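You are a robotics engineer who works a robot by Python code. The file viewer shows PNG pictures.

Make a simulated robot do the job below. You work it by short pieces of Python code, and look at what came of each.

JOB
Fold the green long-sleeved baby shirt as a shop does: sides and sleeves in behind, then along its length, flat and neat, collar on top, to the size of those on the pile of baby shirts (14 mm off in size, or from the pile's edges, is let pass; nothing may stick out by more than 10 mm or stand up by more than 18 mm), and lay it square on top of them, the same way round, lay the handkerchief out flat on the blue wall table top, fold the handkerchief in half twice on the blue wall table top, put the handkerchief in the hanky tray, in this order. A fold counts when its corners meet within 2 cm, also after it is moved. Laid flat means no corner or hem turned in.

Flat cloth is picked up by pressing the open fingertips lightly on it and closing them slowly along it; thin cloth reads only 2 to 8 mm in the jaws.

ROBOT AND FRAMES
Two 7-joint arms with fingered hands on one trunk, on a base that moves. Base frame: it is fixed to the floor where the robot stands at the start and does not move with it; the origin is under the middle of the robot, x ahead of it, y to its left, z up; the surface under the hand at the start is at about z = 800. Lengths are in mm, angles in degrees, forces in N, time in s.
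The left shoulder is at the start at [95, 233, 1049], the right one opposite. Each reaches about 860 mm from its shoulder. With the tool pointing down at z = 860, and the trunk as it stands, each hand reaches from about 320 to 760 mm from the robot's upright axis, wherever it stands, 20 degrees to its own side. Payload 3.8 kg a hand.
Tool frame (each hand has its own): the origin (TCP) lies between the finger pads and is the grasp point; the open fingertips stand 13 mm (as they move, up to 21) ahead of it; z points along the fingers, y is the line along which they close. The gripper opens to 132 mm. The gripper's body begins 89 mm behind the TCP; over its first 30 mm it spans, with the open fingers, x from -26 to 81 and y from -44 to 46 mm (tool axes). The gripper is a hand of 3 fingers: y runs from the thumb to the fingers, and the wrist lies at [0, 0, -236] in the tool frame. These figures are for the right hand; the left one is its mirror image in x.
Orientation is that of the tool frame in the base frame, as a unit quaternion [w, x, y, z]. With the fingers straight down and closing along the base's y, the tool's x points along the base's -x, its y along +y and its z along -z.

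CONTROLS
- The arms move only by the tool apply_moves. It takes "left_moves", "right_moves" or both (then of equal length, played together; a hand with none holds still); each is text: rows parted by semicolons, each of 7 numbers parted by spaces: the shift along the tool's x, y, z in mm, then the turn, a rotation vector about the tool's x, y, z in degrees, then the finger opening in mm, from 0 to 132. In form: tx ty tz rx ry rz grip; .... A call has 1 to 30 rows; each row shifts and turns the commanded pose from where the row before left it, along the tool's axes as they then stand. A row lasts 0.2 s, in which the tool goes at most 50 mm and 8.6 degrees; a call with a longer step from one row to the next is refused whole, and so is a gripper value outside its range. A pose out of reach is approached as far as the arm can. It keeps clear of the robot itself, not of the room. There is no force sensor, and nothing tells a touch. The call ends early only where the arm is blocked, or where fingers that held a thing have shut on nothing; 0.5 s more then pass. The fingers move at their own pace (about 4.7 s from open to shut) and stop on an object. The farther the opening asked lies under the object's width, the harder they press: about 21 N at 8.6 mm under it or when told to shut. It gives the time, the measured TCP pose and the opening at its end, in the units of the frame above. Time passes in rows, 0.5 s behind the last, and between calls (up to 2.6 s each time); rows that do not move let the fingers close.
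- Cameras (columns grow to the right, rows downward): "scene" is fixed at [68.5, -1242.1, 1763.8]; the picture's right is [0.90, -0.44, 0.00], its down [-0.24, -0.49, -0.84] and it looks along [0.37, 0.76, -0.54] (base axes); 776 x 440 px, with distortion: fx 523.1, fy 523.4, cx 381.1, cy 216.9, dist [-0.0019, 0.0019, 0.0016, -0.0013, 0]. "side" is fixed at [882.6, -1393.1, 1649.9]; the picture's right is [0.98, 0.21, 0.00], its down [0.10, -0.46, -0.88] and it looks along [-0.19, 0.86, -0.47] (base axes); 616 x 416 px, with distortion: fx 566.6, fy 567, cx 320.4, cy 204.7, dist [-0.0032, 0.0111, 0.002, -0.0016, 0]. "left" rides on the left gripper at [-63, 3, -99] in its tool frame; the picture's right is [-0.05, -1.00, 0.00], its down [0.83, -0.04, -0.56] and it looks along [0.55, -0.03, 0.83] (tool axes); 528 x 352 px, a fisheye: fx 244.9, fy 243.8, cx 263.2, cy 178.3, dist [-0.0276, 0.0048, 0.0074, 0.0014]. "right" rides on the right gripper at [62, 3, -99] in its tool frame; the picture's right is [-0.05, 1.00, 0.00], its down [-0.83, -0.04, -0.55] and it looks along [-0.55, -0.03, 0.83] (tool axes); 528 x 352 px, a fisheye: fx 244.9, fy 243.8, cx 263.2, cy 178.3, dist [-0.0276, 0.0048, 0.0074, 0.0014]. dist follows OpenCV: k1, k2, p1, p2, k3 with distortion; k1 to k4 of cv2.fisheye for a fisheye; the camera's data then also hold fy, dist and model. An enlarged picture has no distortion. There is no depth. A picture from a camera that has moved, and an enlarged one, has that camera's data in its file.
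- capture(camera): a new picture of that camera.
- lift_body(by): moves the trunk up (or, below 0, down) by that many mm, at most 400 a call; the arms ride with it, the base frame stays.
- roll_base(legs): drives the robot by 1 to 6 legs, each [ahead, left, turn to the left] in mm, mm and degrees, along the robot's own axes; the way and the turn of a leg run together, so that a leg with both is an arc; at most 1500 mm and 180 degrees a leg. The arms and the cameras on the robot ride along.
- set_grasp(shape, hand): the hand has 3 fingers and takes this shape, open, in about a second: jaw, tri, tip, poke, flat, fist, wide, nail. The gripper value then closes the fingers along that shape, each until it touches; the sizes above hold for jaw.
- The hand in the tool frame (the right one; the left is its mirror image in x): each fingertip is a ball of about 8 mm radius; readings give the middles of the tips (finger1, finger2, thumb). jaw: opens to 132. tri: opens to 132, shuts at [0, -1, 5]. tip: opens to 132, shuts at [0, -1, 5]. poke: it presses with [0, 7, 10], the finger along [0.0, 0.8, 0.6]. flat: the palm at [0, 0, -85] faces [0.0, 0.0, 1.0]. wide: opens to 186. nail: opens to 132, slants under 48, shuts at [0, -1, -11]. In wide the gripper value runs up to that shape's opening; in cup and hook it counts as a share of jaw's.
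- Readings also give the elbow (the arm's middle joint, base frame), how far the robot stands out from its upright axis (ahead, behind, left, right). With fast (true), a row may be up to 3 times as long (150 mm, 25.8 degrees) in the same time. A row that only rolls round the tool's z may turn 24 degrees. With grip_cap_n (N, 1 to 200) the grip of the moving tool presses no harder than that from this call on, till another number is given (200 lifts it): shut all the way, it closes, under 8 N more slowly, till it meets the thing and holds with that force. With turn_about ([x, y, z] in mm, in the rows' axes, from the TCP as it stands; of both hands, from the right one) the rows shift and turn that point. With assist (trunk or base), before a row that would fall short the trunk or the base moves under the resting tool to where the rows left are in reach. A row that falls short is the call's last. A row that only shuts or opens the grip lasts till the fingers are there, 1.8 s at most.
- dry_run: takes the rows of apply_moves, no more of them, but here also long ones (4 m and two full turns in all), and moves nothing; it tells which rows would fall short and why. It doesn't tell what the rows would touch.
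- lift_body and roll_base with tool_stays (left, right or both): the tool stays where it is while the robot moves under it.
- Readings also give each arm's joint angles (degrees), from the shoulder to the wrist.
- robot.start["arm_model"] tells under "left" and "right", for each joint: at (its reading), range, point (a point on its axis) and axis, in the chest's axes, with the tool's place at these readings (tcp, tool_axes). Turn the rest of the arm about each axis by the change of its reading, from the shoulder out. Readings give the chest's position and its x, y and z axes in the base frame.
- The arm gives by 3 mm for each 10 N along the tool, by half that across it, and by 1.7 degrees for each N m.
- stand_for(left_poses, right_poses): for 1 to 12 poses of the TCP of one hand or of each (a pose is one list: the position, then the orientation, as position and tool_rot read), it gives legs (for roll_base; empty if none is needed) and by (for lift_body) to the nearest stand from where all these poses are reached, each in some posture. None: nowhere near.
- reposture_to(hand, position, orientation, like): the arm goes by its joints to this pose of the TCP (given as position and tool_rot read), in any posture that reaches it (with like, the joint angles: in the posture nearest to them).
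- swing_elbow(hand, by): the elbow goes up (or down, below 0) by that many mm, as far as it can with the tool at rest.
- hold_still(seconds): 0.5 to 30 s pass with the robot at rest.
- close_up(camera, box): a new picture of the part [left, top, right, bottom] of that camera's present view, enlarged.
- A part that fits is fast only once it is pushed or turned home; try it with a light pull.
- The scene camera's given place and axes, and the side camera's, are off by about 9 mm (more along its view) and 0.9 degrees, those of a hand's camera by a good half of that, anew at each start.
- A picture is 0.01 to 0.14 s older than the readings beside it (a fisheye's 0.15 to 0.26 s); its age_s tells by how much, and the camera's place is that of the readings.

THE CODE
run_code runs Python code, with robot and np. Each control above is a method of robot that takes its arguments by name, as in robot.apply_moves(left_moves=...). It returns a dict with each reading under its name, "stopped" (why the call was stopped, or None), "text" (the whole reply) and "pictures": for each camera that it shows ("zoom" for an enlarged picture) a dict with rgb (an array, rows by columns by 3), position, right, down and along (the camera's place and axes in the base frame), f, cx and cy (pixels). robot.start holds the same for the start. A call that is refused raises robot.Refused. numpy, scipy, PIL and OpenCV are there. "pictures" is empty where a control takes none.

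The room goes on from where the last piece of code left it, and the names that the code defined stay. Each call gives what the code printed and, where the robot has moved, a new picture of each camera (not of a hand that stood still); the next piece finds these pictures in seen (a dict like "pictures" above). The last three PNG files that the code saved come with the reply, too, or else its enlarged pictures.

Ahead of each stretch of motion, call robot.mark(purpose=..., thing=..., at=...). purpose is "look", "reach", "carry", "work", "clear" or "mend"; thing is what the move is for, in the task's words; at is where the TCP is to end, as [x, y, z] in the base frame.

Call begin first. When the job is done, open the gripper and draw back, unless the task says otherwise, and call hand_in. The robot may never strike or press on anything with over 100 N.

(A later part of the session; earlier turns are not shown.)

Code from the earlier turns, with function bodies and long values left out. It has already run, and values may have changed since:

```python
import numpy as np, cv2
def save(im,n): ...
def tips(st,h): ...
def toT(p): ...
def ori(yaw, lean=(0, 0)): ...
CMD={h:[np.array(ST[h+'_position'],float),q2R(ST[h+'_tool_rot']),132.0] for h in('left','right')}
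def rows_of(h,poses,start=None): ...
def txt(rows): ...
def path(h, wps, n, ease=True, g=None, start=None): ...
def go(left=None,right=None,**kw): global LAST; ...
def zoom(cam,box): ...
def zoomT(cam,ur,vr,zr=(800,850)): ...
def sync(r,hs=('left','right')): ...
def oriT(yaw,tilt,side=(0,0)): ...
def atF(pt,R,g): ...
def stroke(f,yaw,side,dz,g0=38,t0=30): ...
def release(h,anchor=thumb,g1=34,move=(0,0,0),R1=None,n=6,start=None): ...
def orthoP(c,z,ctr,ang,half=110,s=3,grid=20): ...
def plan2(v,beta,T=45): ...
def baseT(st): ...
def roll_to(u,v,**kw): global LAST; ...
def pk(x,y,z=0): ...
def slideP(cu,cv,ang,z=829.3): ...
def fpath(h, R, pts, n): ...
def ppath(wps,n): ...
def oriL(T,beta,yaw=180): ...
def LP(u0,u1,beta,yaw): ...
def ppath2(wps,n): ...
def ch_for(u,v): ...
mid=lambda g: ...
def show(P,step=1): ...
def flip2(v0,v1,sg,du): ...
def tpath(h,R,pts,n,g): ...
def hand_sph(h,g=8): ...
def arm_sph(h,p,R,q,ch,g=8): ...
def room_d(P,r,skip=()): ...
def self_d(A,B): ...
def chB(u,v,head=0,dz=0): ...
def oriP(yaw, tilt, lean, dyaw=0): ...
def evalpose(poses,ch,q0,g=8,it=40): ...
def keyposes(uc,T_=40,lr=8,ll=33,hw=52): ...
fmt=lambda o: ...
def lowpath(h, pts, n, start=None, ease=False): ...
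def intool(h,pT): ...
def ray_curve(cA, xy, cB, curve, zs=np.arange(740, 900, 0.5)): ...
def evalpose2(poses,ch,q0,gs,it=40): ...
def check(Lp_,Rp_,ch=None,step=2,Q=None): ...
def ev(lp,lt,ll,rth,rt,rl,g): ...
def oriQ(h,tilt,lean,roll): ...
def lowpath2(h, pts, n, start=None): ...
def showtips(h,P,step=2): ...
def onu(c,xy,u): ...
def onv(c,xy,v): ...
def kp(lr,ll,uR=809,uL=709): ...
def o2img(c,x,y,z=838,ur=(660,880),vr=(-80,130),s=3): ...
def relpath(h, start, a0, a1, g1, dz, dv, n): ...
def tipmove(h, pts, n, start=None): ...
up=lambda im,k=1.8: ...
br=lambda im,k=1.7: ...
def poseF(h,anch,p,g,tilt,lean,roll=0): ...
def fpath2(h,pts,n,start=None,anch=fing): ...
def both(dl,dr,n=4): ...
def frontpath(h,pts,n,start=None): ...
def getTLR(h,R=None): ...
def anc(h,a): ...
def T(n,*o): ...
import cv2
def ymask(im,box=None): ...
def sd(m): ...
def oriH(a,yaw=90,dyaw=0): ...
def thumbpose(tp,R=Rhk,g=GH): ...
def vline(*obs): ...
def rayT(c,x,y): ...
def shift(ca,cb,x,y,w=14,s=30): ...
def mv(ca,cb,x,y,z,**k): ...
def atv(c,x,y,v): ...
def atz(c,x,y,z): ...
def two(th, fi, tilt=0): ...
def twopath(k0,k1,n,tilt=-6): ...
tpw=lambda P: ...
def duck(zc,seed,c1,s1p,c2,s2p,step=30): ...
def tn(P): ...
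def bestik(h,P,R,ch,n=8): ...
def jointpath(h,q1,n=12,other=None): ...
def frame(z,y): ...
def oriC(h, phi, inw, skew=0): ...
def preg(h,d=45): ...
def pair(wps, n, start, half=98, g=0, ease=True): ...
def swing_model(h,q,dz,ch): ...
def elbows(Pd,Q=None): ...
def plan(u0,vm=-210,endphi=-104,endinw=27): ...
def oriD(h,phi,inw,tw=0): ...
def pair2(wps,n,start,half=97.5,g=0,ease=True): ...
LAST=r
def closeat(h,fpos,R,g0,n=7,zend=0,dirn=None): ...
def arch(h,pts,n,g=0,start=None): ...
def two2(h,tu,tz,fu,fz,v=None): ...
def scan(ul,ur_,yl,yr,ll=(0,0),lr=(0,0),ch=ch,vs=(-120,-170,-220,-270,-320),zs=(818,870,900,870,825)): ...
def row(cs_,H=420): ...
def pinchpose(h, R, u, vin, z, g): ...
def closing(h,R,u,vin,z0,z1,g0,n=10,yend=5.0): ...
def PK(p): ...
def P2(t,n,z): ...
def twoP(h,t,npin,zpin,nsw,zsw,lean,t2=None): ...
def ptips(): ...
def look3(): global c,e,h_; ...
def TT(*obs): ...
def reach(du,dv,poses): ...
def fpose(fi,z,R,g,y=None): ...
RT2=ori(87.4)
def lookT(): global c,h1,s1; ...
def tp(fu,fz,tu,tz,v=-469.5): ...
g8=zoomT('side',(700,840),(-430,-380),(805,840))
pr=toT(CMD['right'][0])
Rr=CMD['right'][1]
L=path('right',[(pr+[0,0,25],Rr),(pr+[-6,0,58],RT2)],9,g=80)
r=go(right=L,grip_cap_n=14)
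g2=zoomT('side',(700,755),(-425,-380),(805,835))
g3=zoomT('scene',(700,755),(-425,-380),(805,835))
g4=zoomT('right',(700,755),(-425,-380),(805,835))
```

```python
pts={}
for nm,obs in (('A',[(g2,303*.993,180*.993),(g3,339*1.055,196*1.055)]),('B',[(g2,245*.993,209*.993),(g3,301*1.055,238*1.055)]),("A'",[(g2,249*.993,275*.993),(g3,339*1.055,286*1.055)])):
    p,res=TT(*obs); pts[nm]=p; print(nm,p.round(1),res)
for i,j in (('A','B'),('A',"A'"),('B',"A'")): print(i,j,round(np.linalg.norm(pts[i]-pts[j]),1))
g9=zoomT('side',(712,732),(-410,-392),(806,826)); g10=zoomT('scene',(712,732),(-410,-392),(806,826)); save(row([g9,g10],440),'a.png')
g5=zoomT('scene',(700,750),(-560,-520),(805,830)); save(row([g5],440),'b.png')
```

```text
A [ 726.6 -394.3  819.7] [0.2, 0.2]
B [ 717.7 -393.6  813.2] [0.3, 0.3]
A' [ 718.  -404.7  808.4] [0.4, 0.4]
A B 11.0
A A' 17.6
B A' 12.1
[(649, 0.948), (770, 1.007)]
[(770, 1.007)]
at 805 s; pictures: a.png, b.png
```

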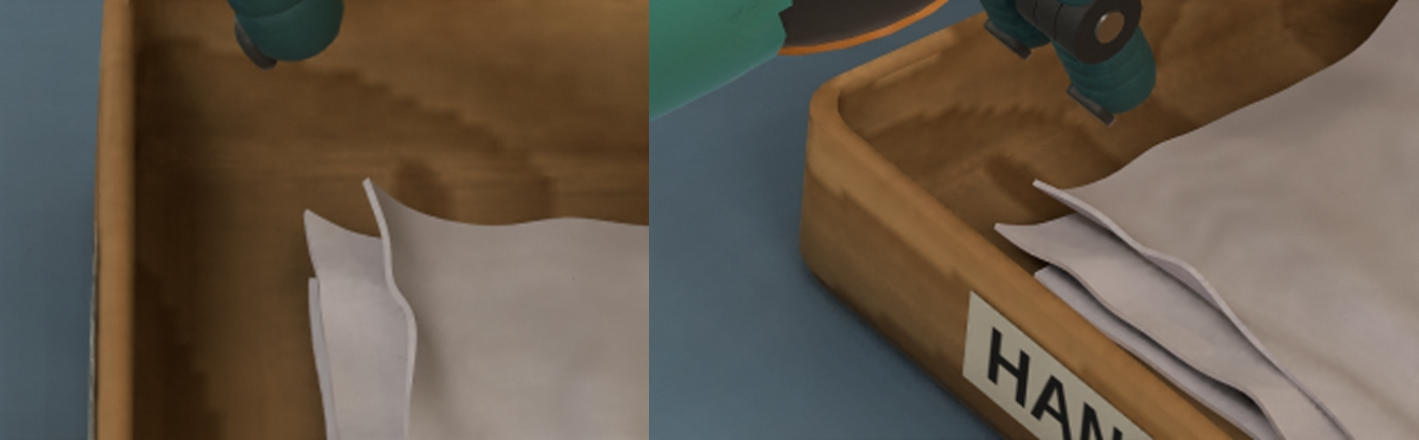

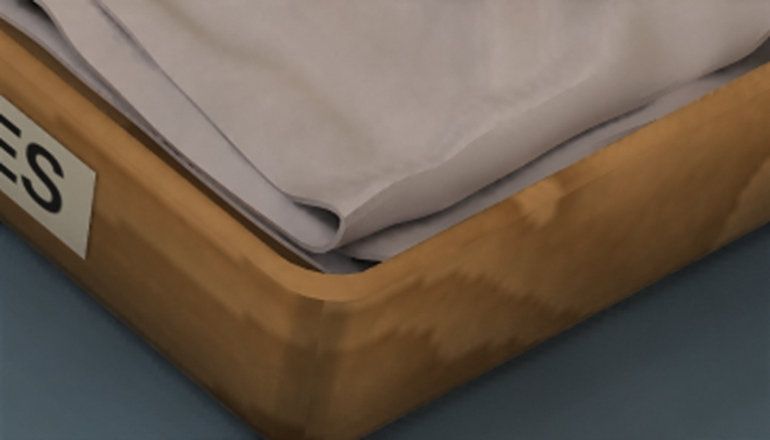

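```python
def pat(z):
    f_=np.array([727,-395.5-11.6,z+3.1+0.8]); t_=np.array([804,-410.5,z+7.0]); return two(t_,f_,15)
s0=pat(832)
L=path('right',[(toT(s0[0])+[0,0,10],s0[1]),(toT(s0[0]),s0[1])],8,g=np.r_[np.linspace(75,s0[2],5),[s0[2]]*3])
L+=[pat(z) for z in (828,824,820,817.5,815.5,814.8,814.8,814.8)]
R_=L[-1][1]; g_=L[-1][2]
print([toT(L[-1][0]+R_@np.array(x)).round(1) for x in ([12,g_/2+8.3,5],[-12,g_/2+8.3,5],[0,-g_/2-9,4.2])])
H=hand_sph('right',g_); Pw=toT(L[-1][0]+H[:,:3]@R_.T); m_=Pw[:,2]-H[:,3]<842; print('u',(Pw[m_,0]-H[m_,3]).min(),(Pw[m_,0]+H[m_,3]).max(),'v',(Pw[m_,1]+H[m_,3]).max())
d=robot.dry_run(right_moves=txt(rows_of('right',L))); print(d['text'][:60])
if 'every row' in d['text']:
    robot.mark(purpose='work',thing='handkerchief',at=[float(x) for x in L[-1][0]])
    r=go(right=L,grip_cap_n=14); print([toT(p).round(1) for p in tips(LAST,'right')])
    if r['stopped']: sync(LAST)
    g2=zoomT('side',(700,755),(-425,-380),(805,835)); g3=zoomT('scene',(700,755),(-425,-380),(805,835)); g4=zoomT('right',(700,755),(-425,-380),(805,835))
    save(row([g2,g3,g4],420),'c.png')
```

```text
[array([ 726.4, -418.9,  821. ]), array([ 727.7, -395.7,  814.8]), array([ 804. , -410.5,  821.8])]
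u 706.0740968892021 822.6553165614755 v -380.6445513839732
every row is in reach
right fingertips at the last pose, as 
t 807.9
right T [ 764.3 -407.9  827.7] err [-0.8 -0.2  3.4] rot err 0.4 w 59.5 tips [[11.0, 38.9, 4.4], [-12.6, 37.2, 5.3], [0.3, -39.0, 3.7]] tipz [824.7 818.  825.7] q [128.0, 34.7, -100.7, 48.4, -79.2, 88.2, 40.3]
[array([ 725. , -418. ,  824.7]), array([ 727.9, -395.5,  818. ]), array([ 803.3, -410.7,  825.7])]
[(620, 0.993), (735, 1.055), (420, 1.257)]
at 808 s; pictures: scene, right, side, c.png
```

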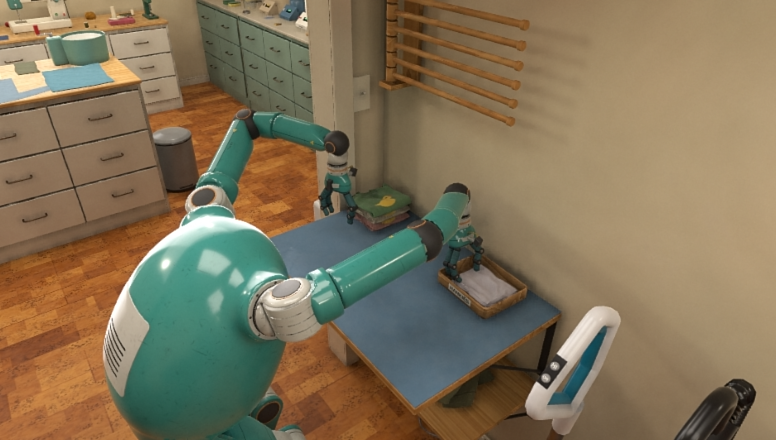

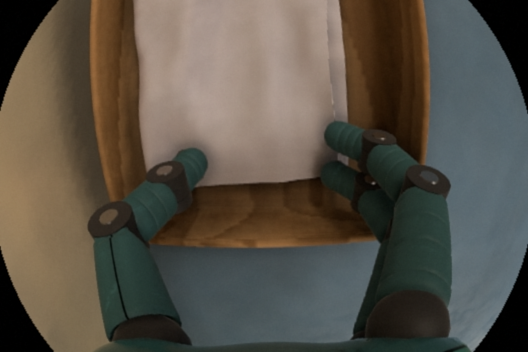

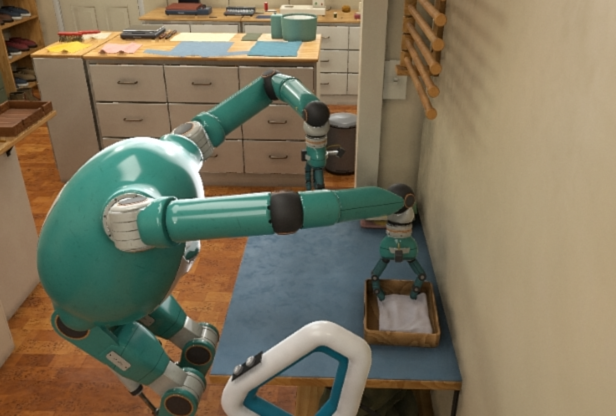

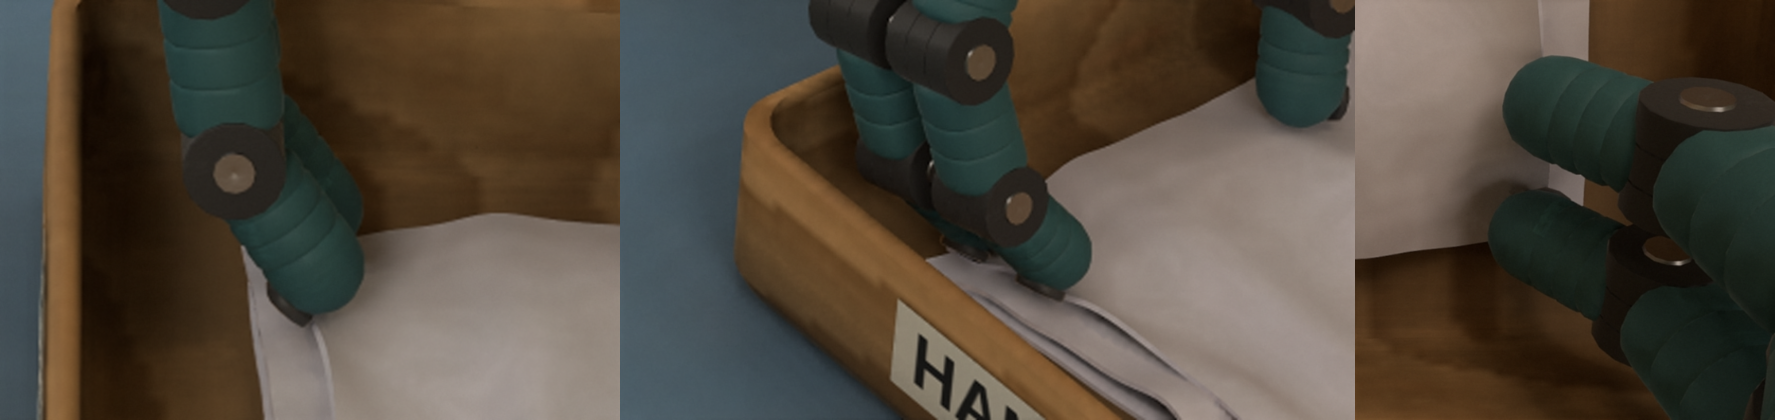

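```python
pr=toT(CMD['right'][0]); Rr=CMD['right'][1]
L=path('right',[(pr+[0,0,25],Rr),(pr+[-8,-4,62],ori(87.4,(0,7)))],9,g=64)
robot.mark(purpose='clear',thing='handkerchief',at=[float(x) for x in L[-1][0]])
r=go(right=L,grip_cap_n=14)
if r['stopped']: sync(LAST)
lookT()
g2=zoomT('side',(700,755),(-425,-380),(805,835)); g3=zoomT('scene',(700,755),(-425,-380),(805,835)); g4=zoomT('right',(700,755),(-425,-380),(805,835))
save(row([g2,g3,g4],420),'c.png')
```

```text
t 810.1
right T [ 756.5 -412.   886.4] err [-0.6 -0.3  0.1] rot err 0.4 w 63.8 tips [[11.2, 38.7, 4.7], [-11.7, 39.7, 5.3], [0.0, -40.8, 3.8]] tipz [882.6 879.3 883.1] q [131.5, 41.3, -96.0, 51.4, -74.3, 91.4, 37.5]
[(709, 0.869), (840, 0.923)]
[(800, 0.66)]
[(620, 0.993), (735, 1.055), (420, 1.257)]
at 810 s; pictures: scene, right, side, a.png, b.png, c.png
```

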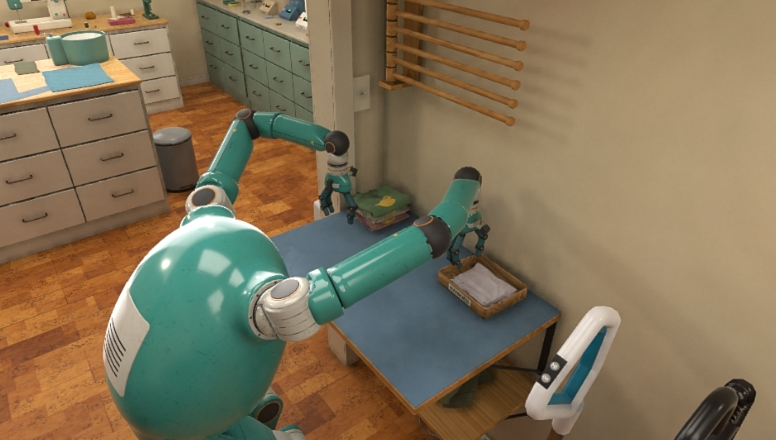

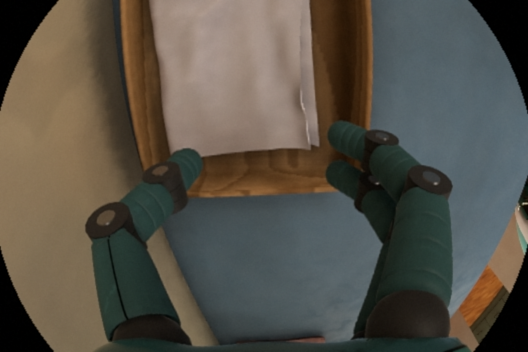

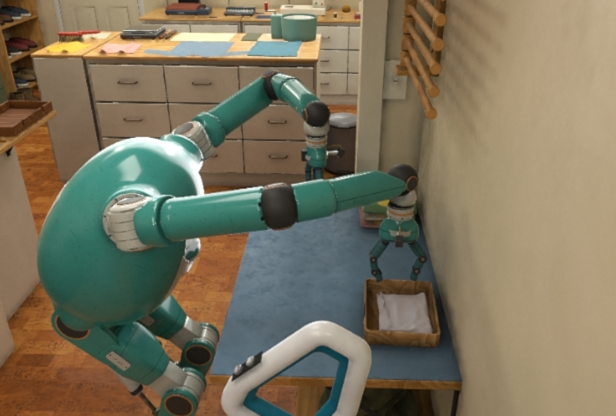

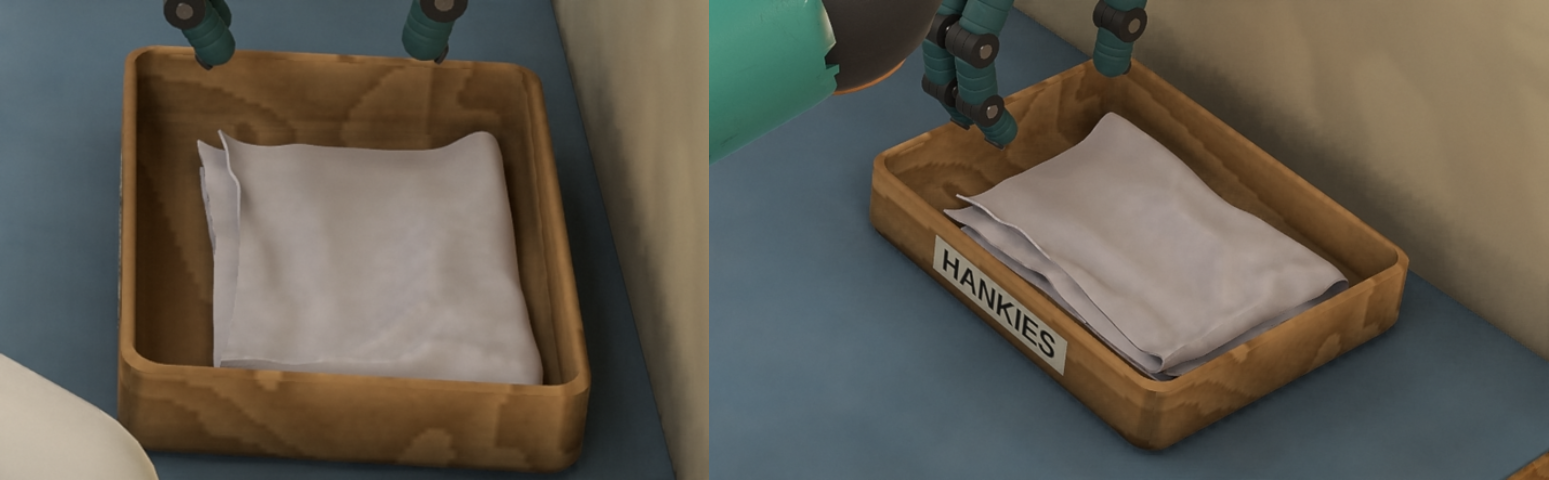

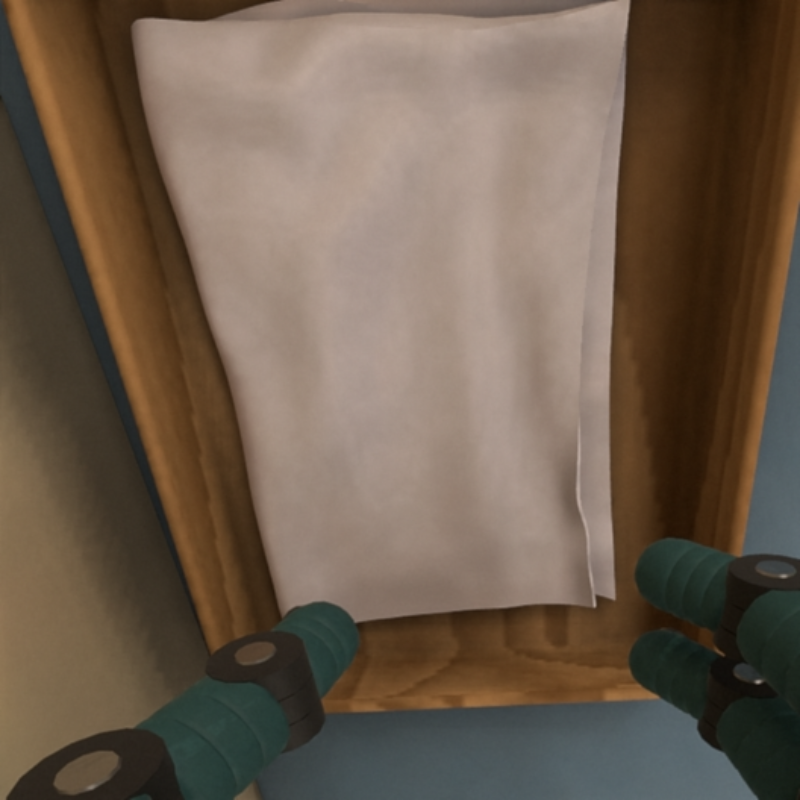

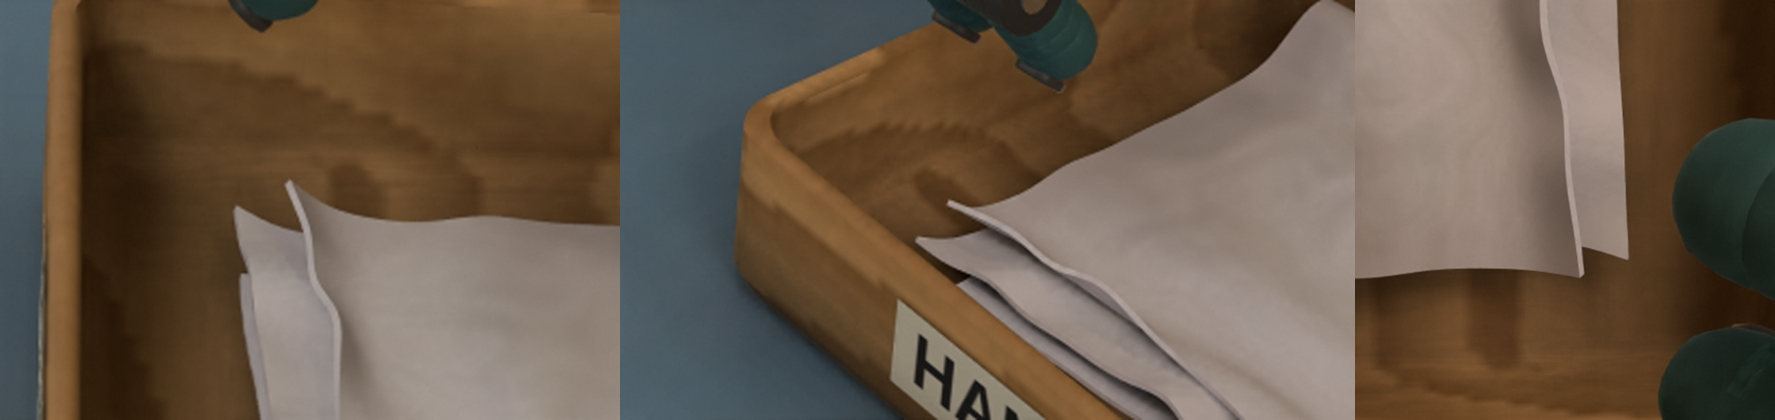

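```python
pts={}
for nm,obs in (('A',[(g2,289*.993,182*.993),(g3,328*1.055,203*1.055)]),('B',[(g2,236*.993,207*.993),(g3,296*1.055,240*1.055)]),("A'",[(g2,241*.993,275*.993),(g3,335*1.055,286*1.055)])):
    p,res=TT(*obs); pts[nm]=p; print(nm,p.round(1),res)
for i,j in (('A','B'),('A',"A'"),('B',"A'")): print(i,j,round(np.linalg.norm(pts[i]-pts[j]),1),(pts[i]-pts[j]).round(1))
for z in (807.5,808.5,809.5): q_=np.array(atz(g2,241*.993,275*.993,z)); print(z,q_,np.linalg.norm(pts['A']-q_).round(1))
def crop(cc,box,f=4):
    im=cc['rgb'][box[1]:box[3],box[0]:box[2]]; im=cv2.resize(im,None,fx=f,fy=f,interpolation=cv2.INTER_CUBIC); return np.clip(im.astype(float)*1.5,0,255).astype(np.uint8)
save(np.hstack([crop(g2,(200,160,360,340)),crop(g3,(290,190,480,370))]),'a.png')
```

```text
A [ 724.4 -393.6  818.6] [0.3, 0.3]
B [ 716.3 -393.8  813.5] [0.4, 0.4]
A' [ 716.7 -404.9  808.8] [0.2, 0.2]
A B 9.7 [8.2 0.2 5.1]
A A' 16.8 [ 7.7 11.3  9.9]
B A' 12.1 [-0.5 11.1  4.7]
807.5 [ 717.  -402.9  807.5] 16.3
808.5 [ 716.9 -404.2  808.5] 16.5
809.5 [ 716.7 -405.5  809.5] 16.9
at 810 s; pictures: a.png
```

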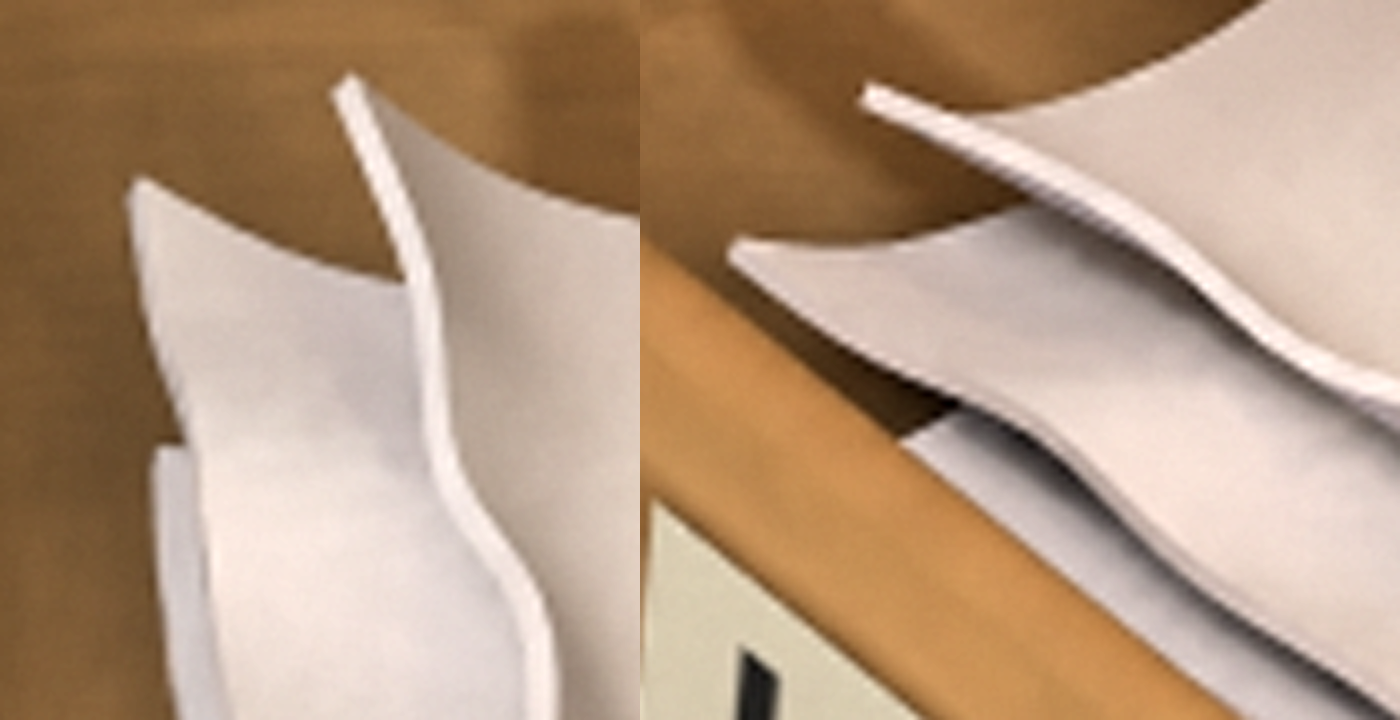

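```python
h2=zoom('right',[110,0,400,40]); save(row([h2],800),'a.png')
p1=zoomT('side',(670,870),(-70,120),(800,900)); p2=zoomT('scene',(670,870),(-70,120),(800,900)); save(row([p1,p2],480),'b.png')
```

```text
[(800, 0.66)]
[(709, 0.869), (840, 0.923)]
at 810 s; pictures: a.png, b.png
```

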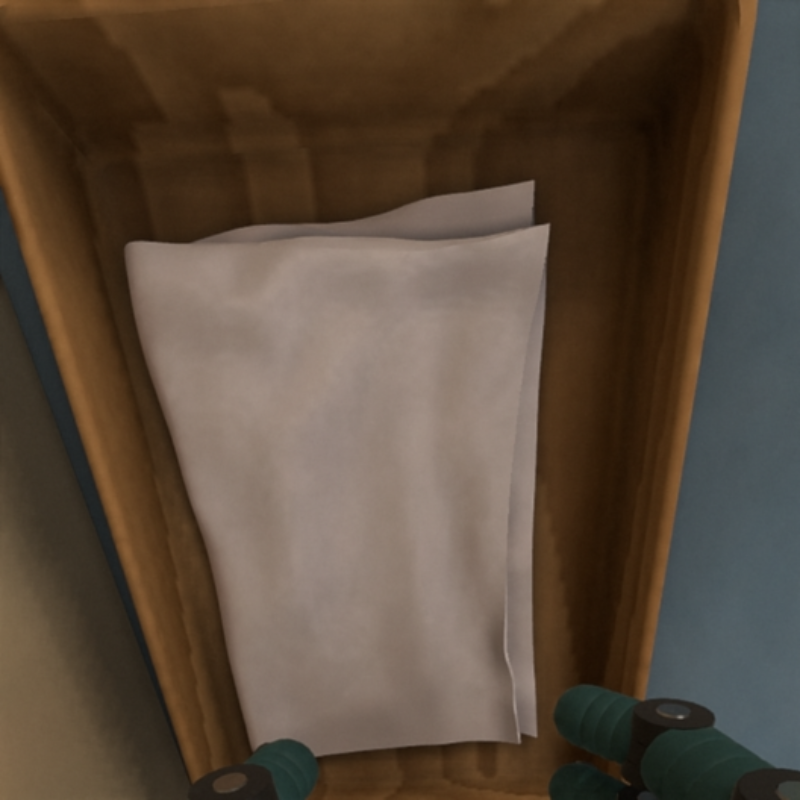

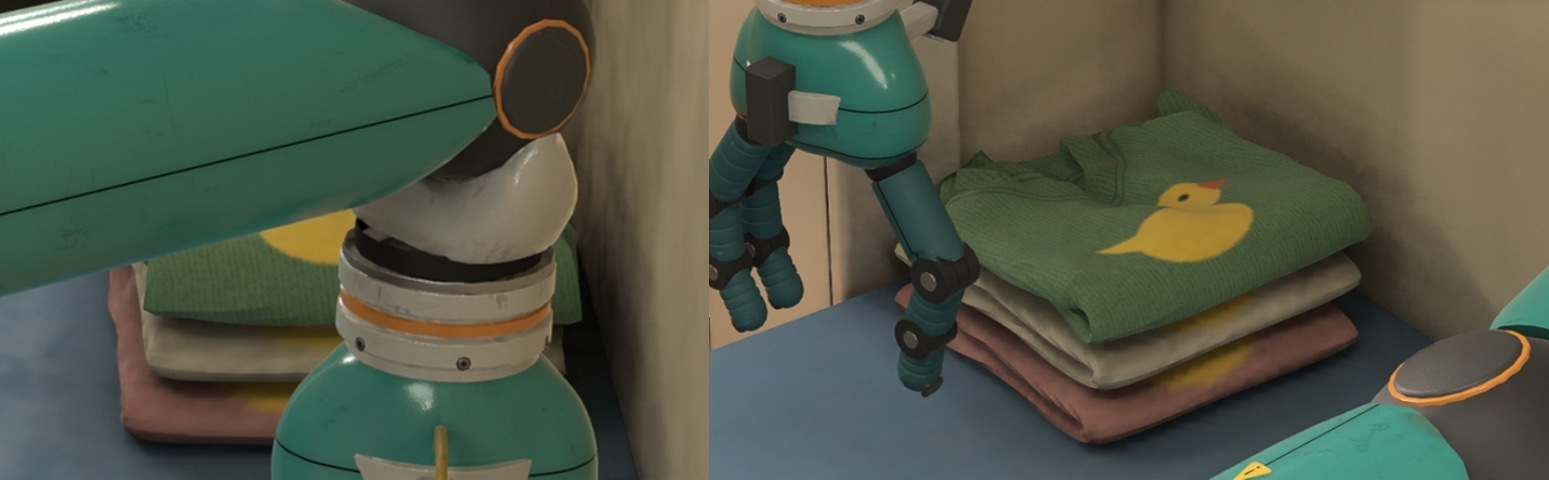

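```python
a1=np.array(atz(h2,534*.66,181*.66,812)); a2=np.array(atz(h2,550*.66,224*.66,818)); print(a1,a2,np.linalg.norm(a1-a2).round(1))
pr=toT(CMD['right'][0])
L=path('right',[((700,-430,920),ori(100)),((570,-450,945),ori(135))],14,g=np.linspace(68,100,14))
Q=check([tuple(CMD['left'])],L,step=7)
d=robot.dry_run(right_moves=txt(rows_of('right',L))); print(d['text'][:60])
if 'every row' in d['text']:
    robot.mark(purpose='clear',thing='handkerchief',at=[float(x) for x in L[-1][0]])
    r=go(right=L)
    c=zoomT('side',(665,860),(-570,-365),(800,860)); s1=zoomT('scene',(665,860),(-570,-365),(800,860)); save(row([c,s1],480),'a.png')
    p1=zoomT('side',(670,870),(-70,120),(800,900)); p2=zoomT('scene',(670,870),(-70,120),(800,900)); save(row([p1,p2],480),'b.png')
    g2=zoomT('side',(700,755),(-425,-380),(805,835)); g3=zoomT('scene',(700,755),(-425,-380),(805,835)); save(row([g2,g3],420),'c.png')
```

```text
[ 717.1 -549.6  812. ] [ 713.8 -538.6  818. ] 13.0
6 {'left': (0.0, 27, 'table', 110), 'right': (0.0, 25, 'tray', 75), 'self': 287} [135, 78, -87, 116, -69, 88, -8] [135, 63, -91, 85, -70, 90, 29]
13 {'left': (0.0, 26, 'table', 110), 'right': (0.0, 24, 'tray', 111), 'self': 255} [134, 78, -86, 116, -69, 89, -8] [136, 76, -86, 109, -68, 91, 15]
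every row is in reach
right fingertips at the last pose, as 
t 813.3
right T [ 568.9 -450.2  945.2] err [-1.1 -0.2  0.2] rot err 0.2 w 98.4 tips [[11.8, 58.3, 5.6], [-11.3, 58.2, 4.9], [-0.1, -59.3, 4.0]] tipz [939.6 940.4 941.2] q [137.7, 76.1, -88.5, 109.0, -67.4, 90.1, 15.0]
[(709, 0.869), (840, 0.923)]
[(709, 0.869), (840, 0.923)]
[(620, 0.993), (735, 1.055)]
at 813 s; pictures: scene, right, side, a.png, b.png, c.png
```

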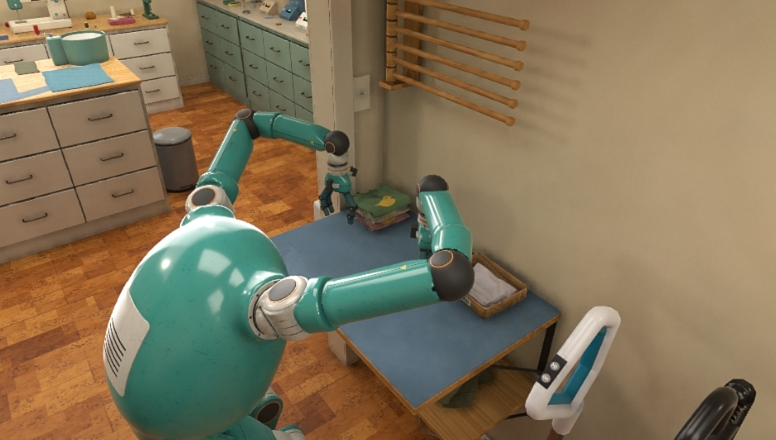

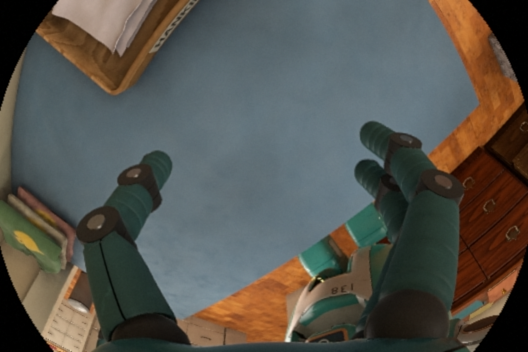

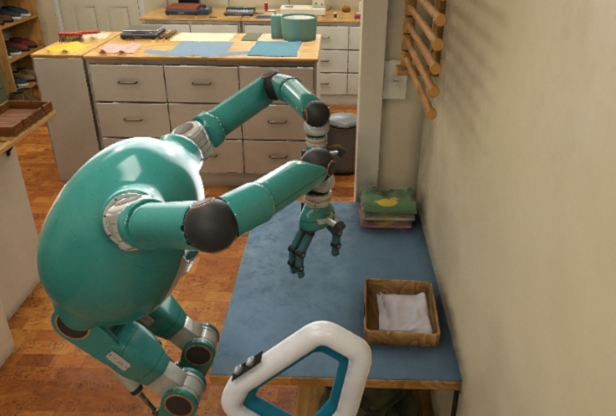

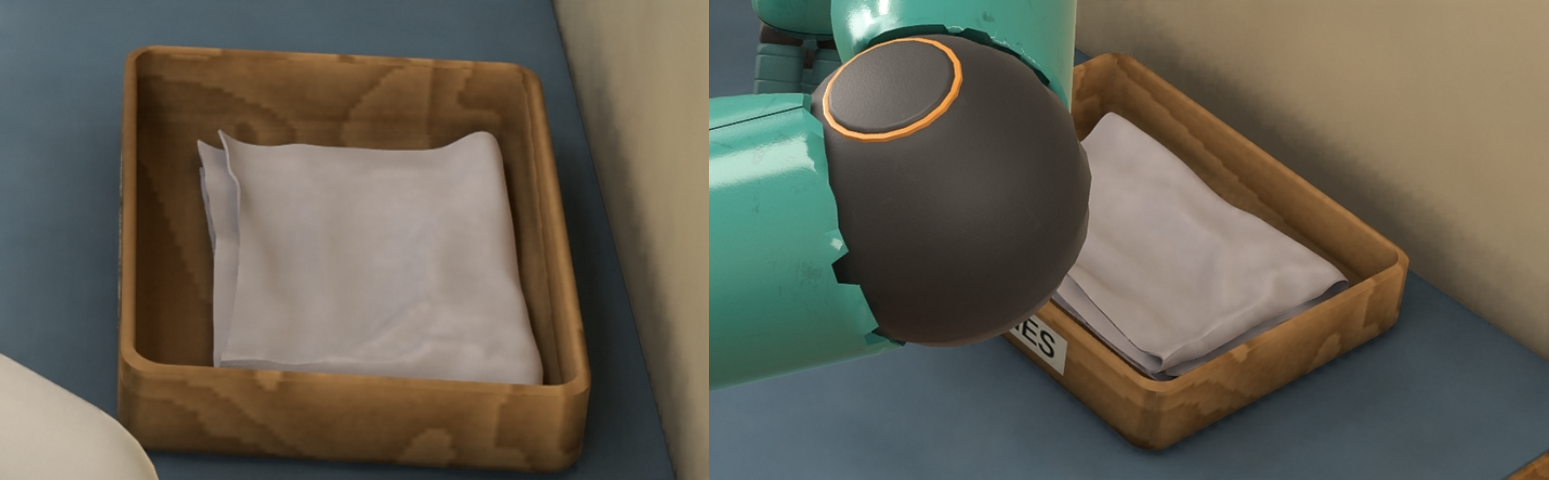

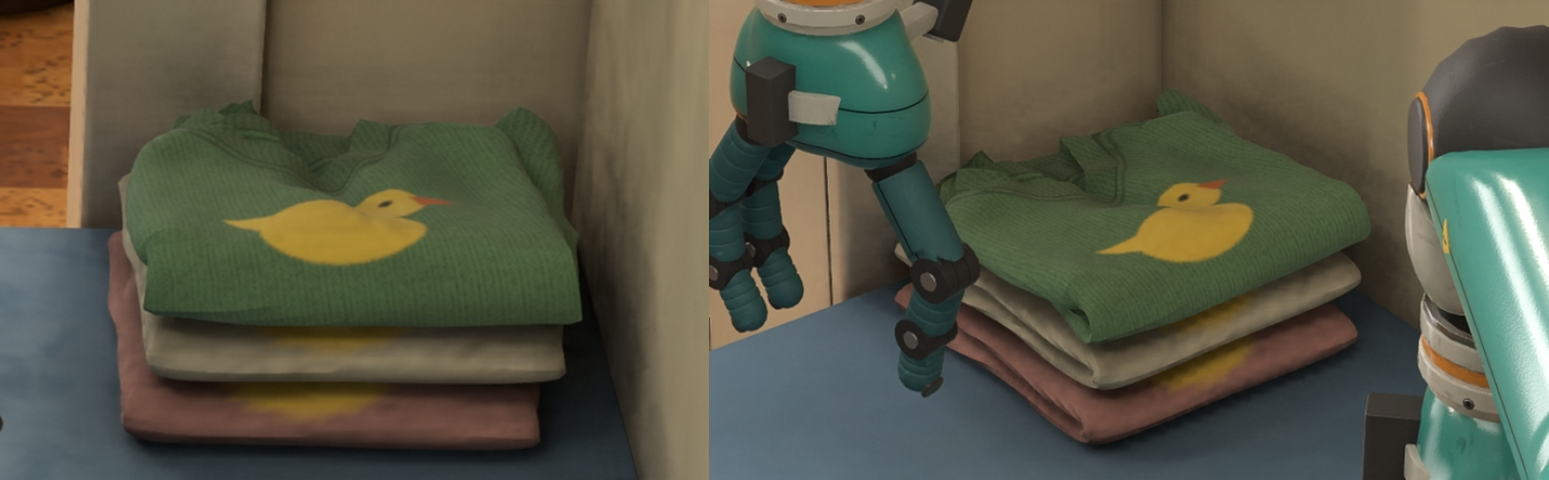

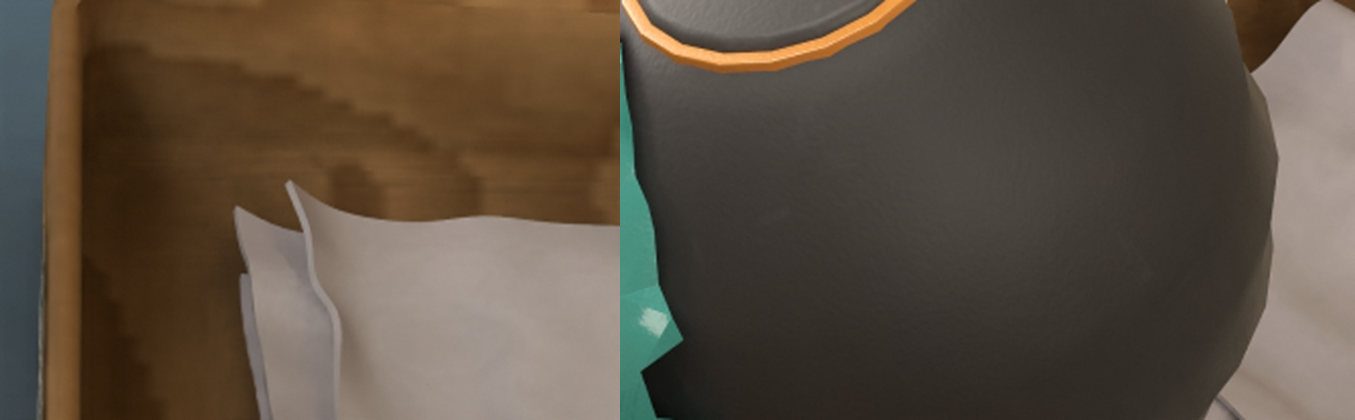

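Request:
hand_in()

```text
Handed in.
```

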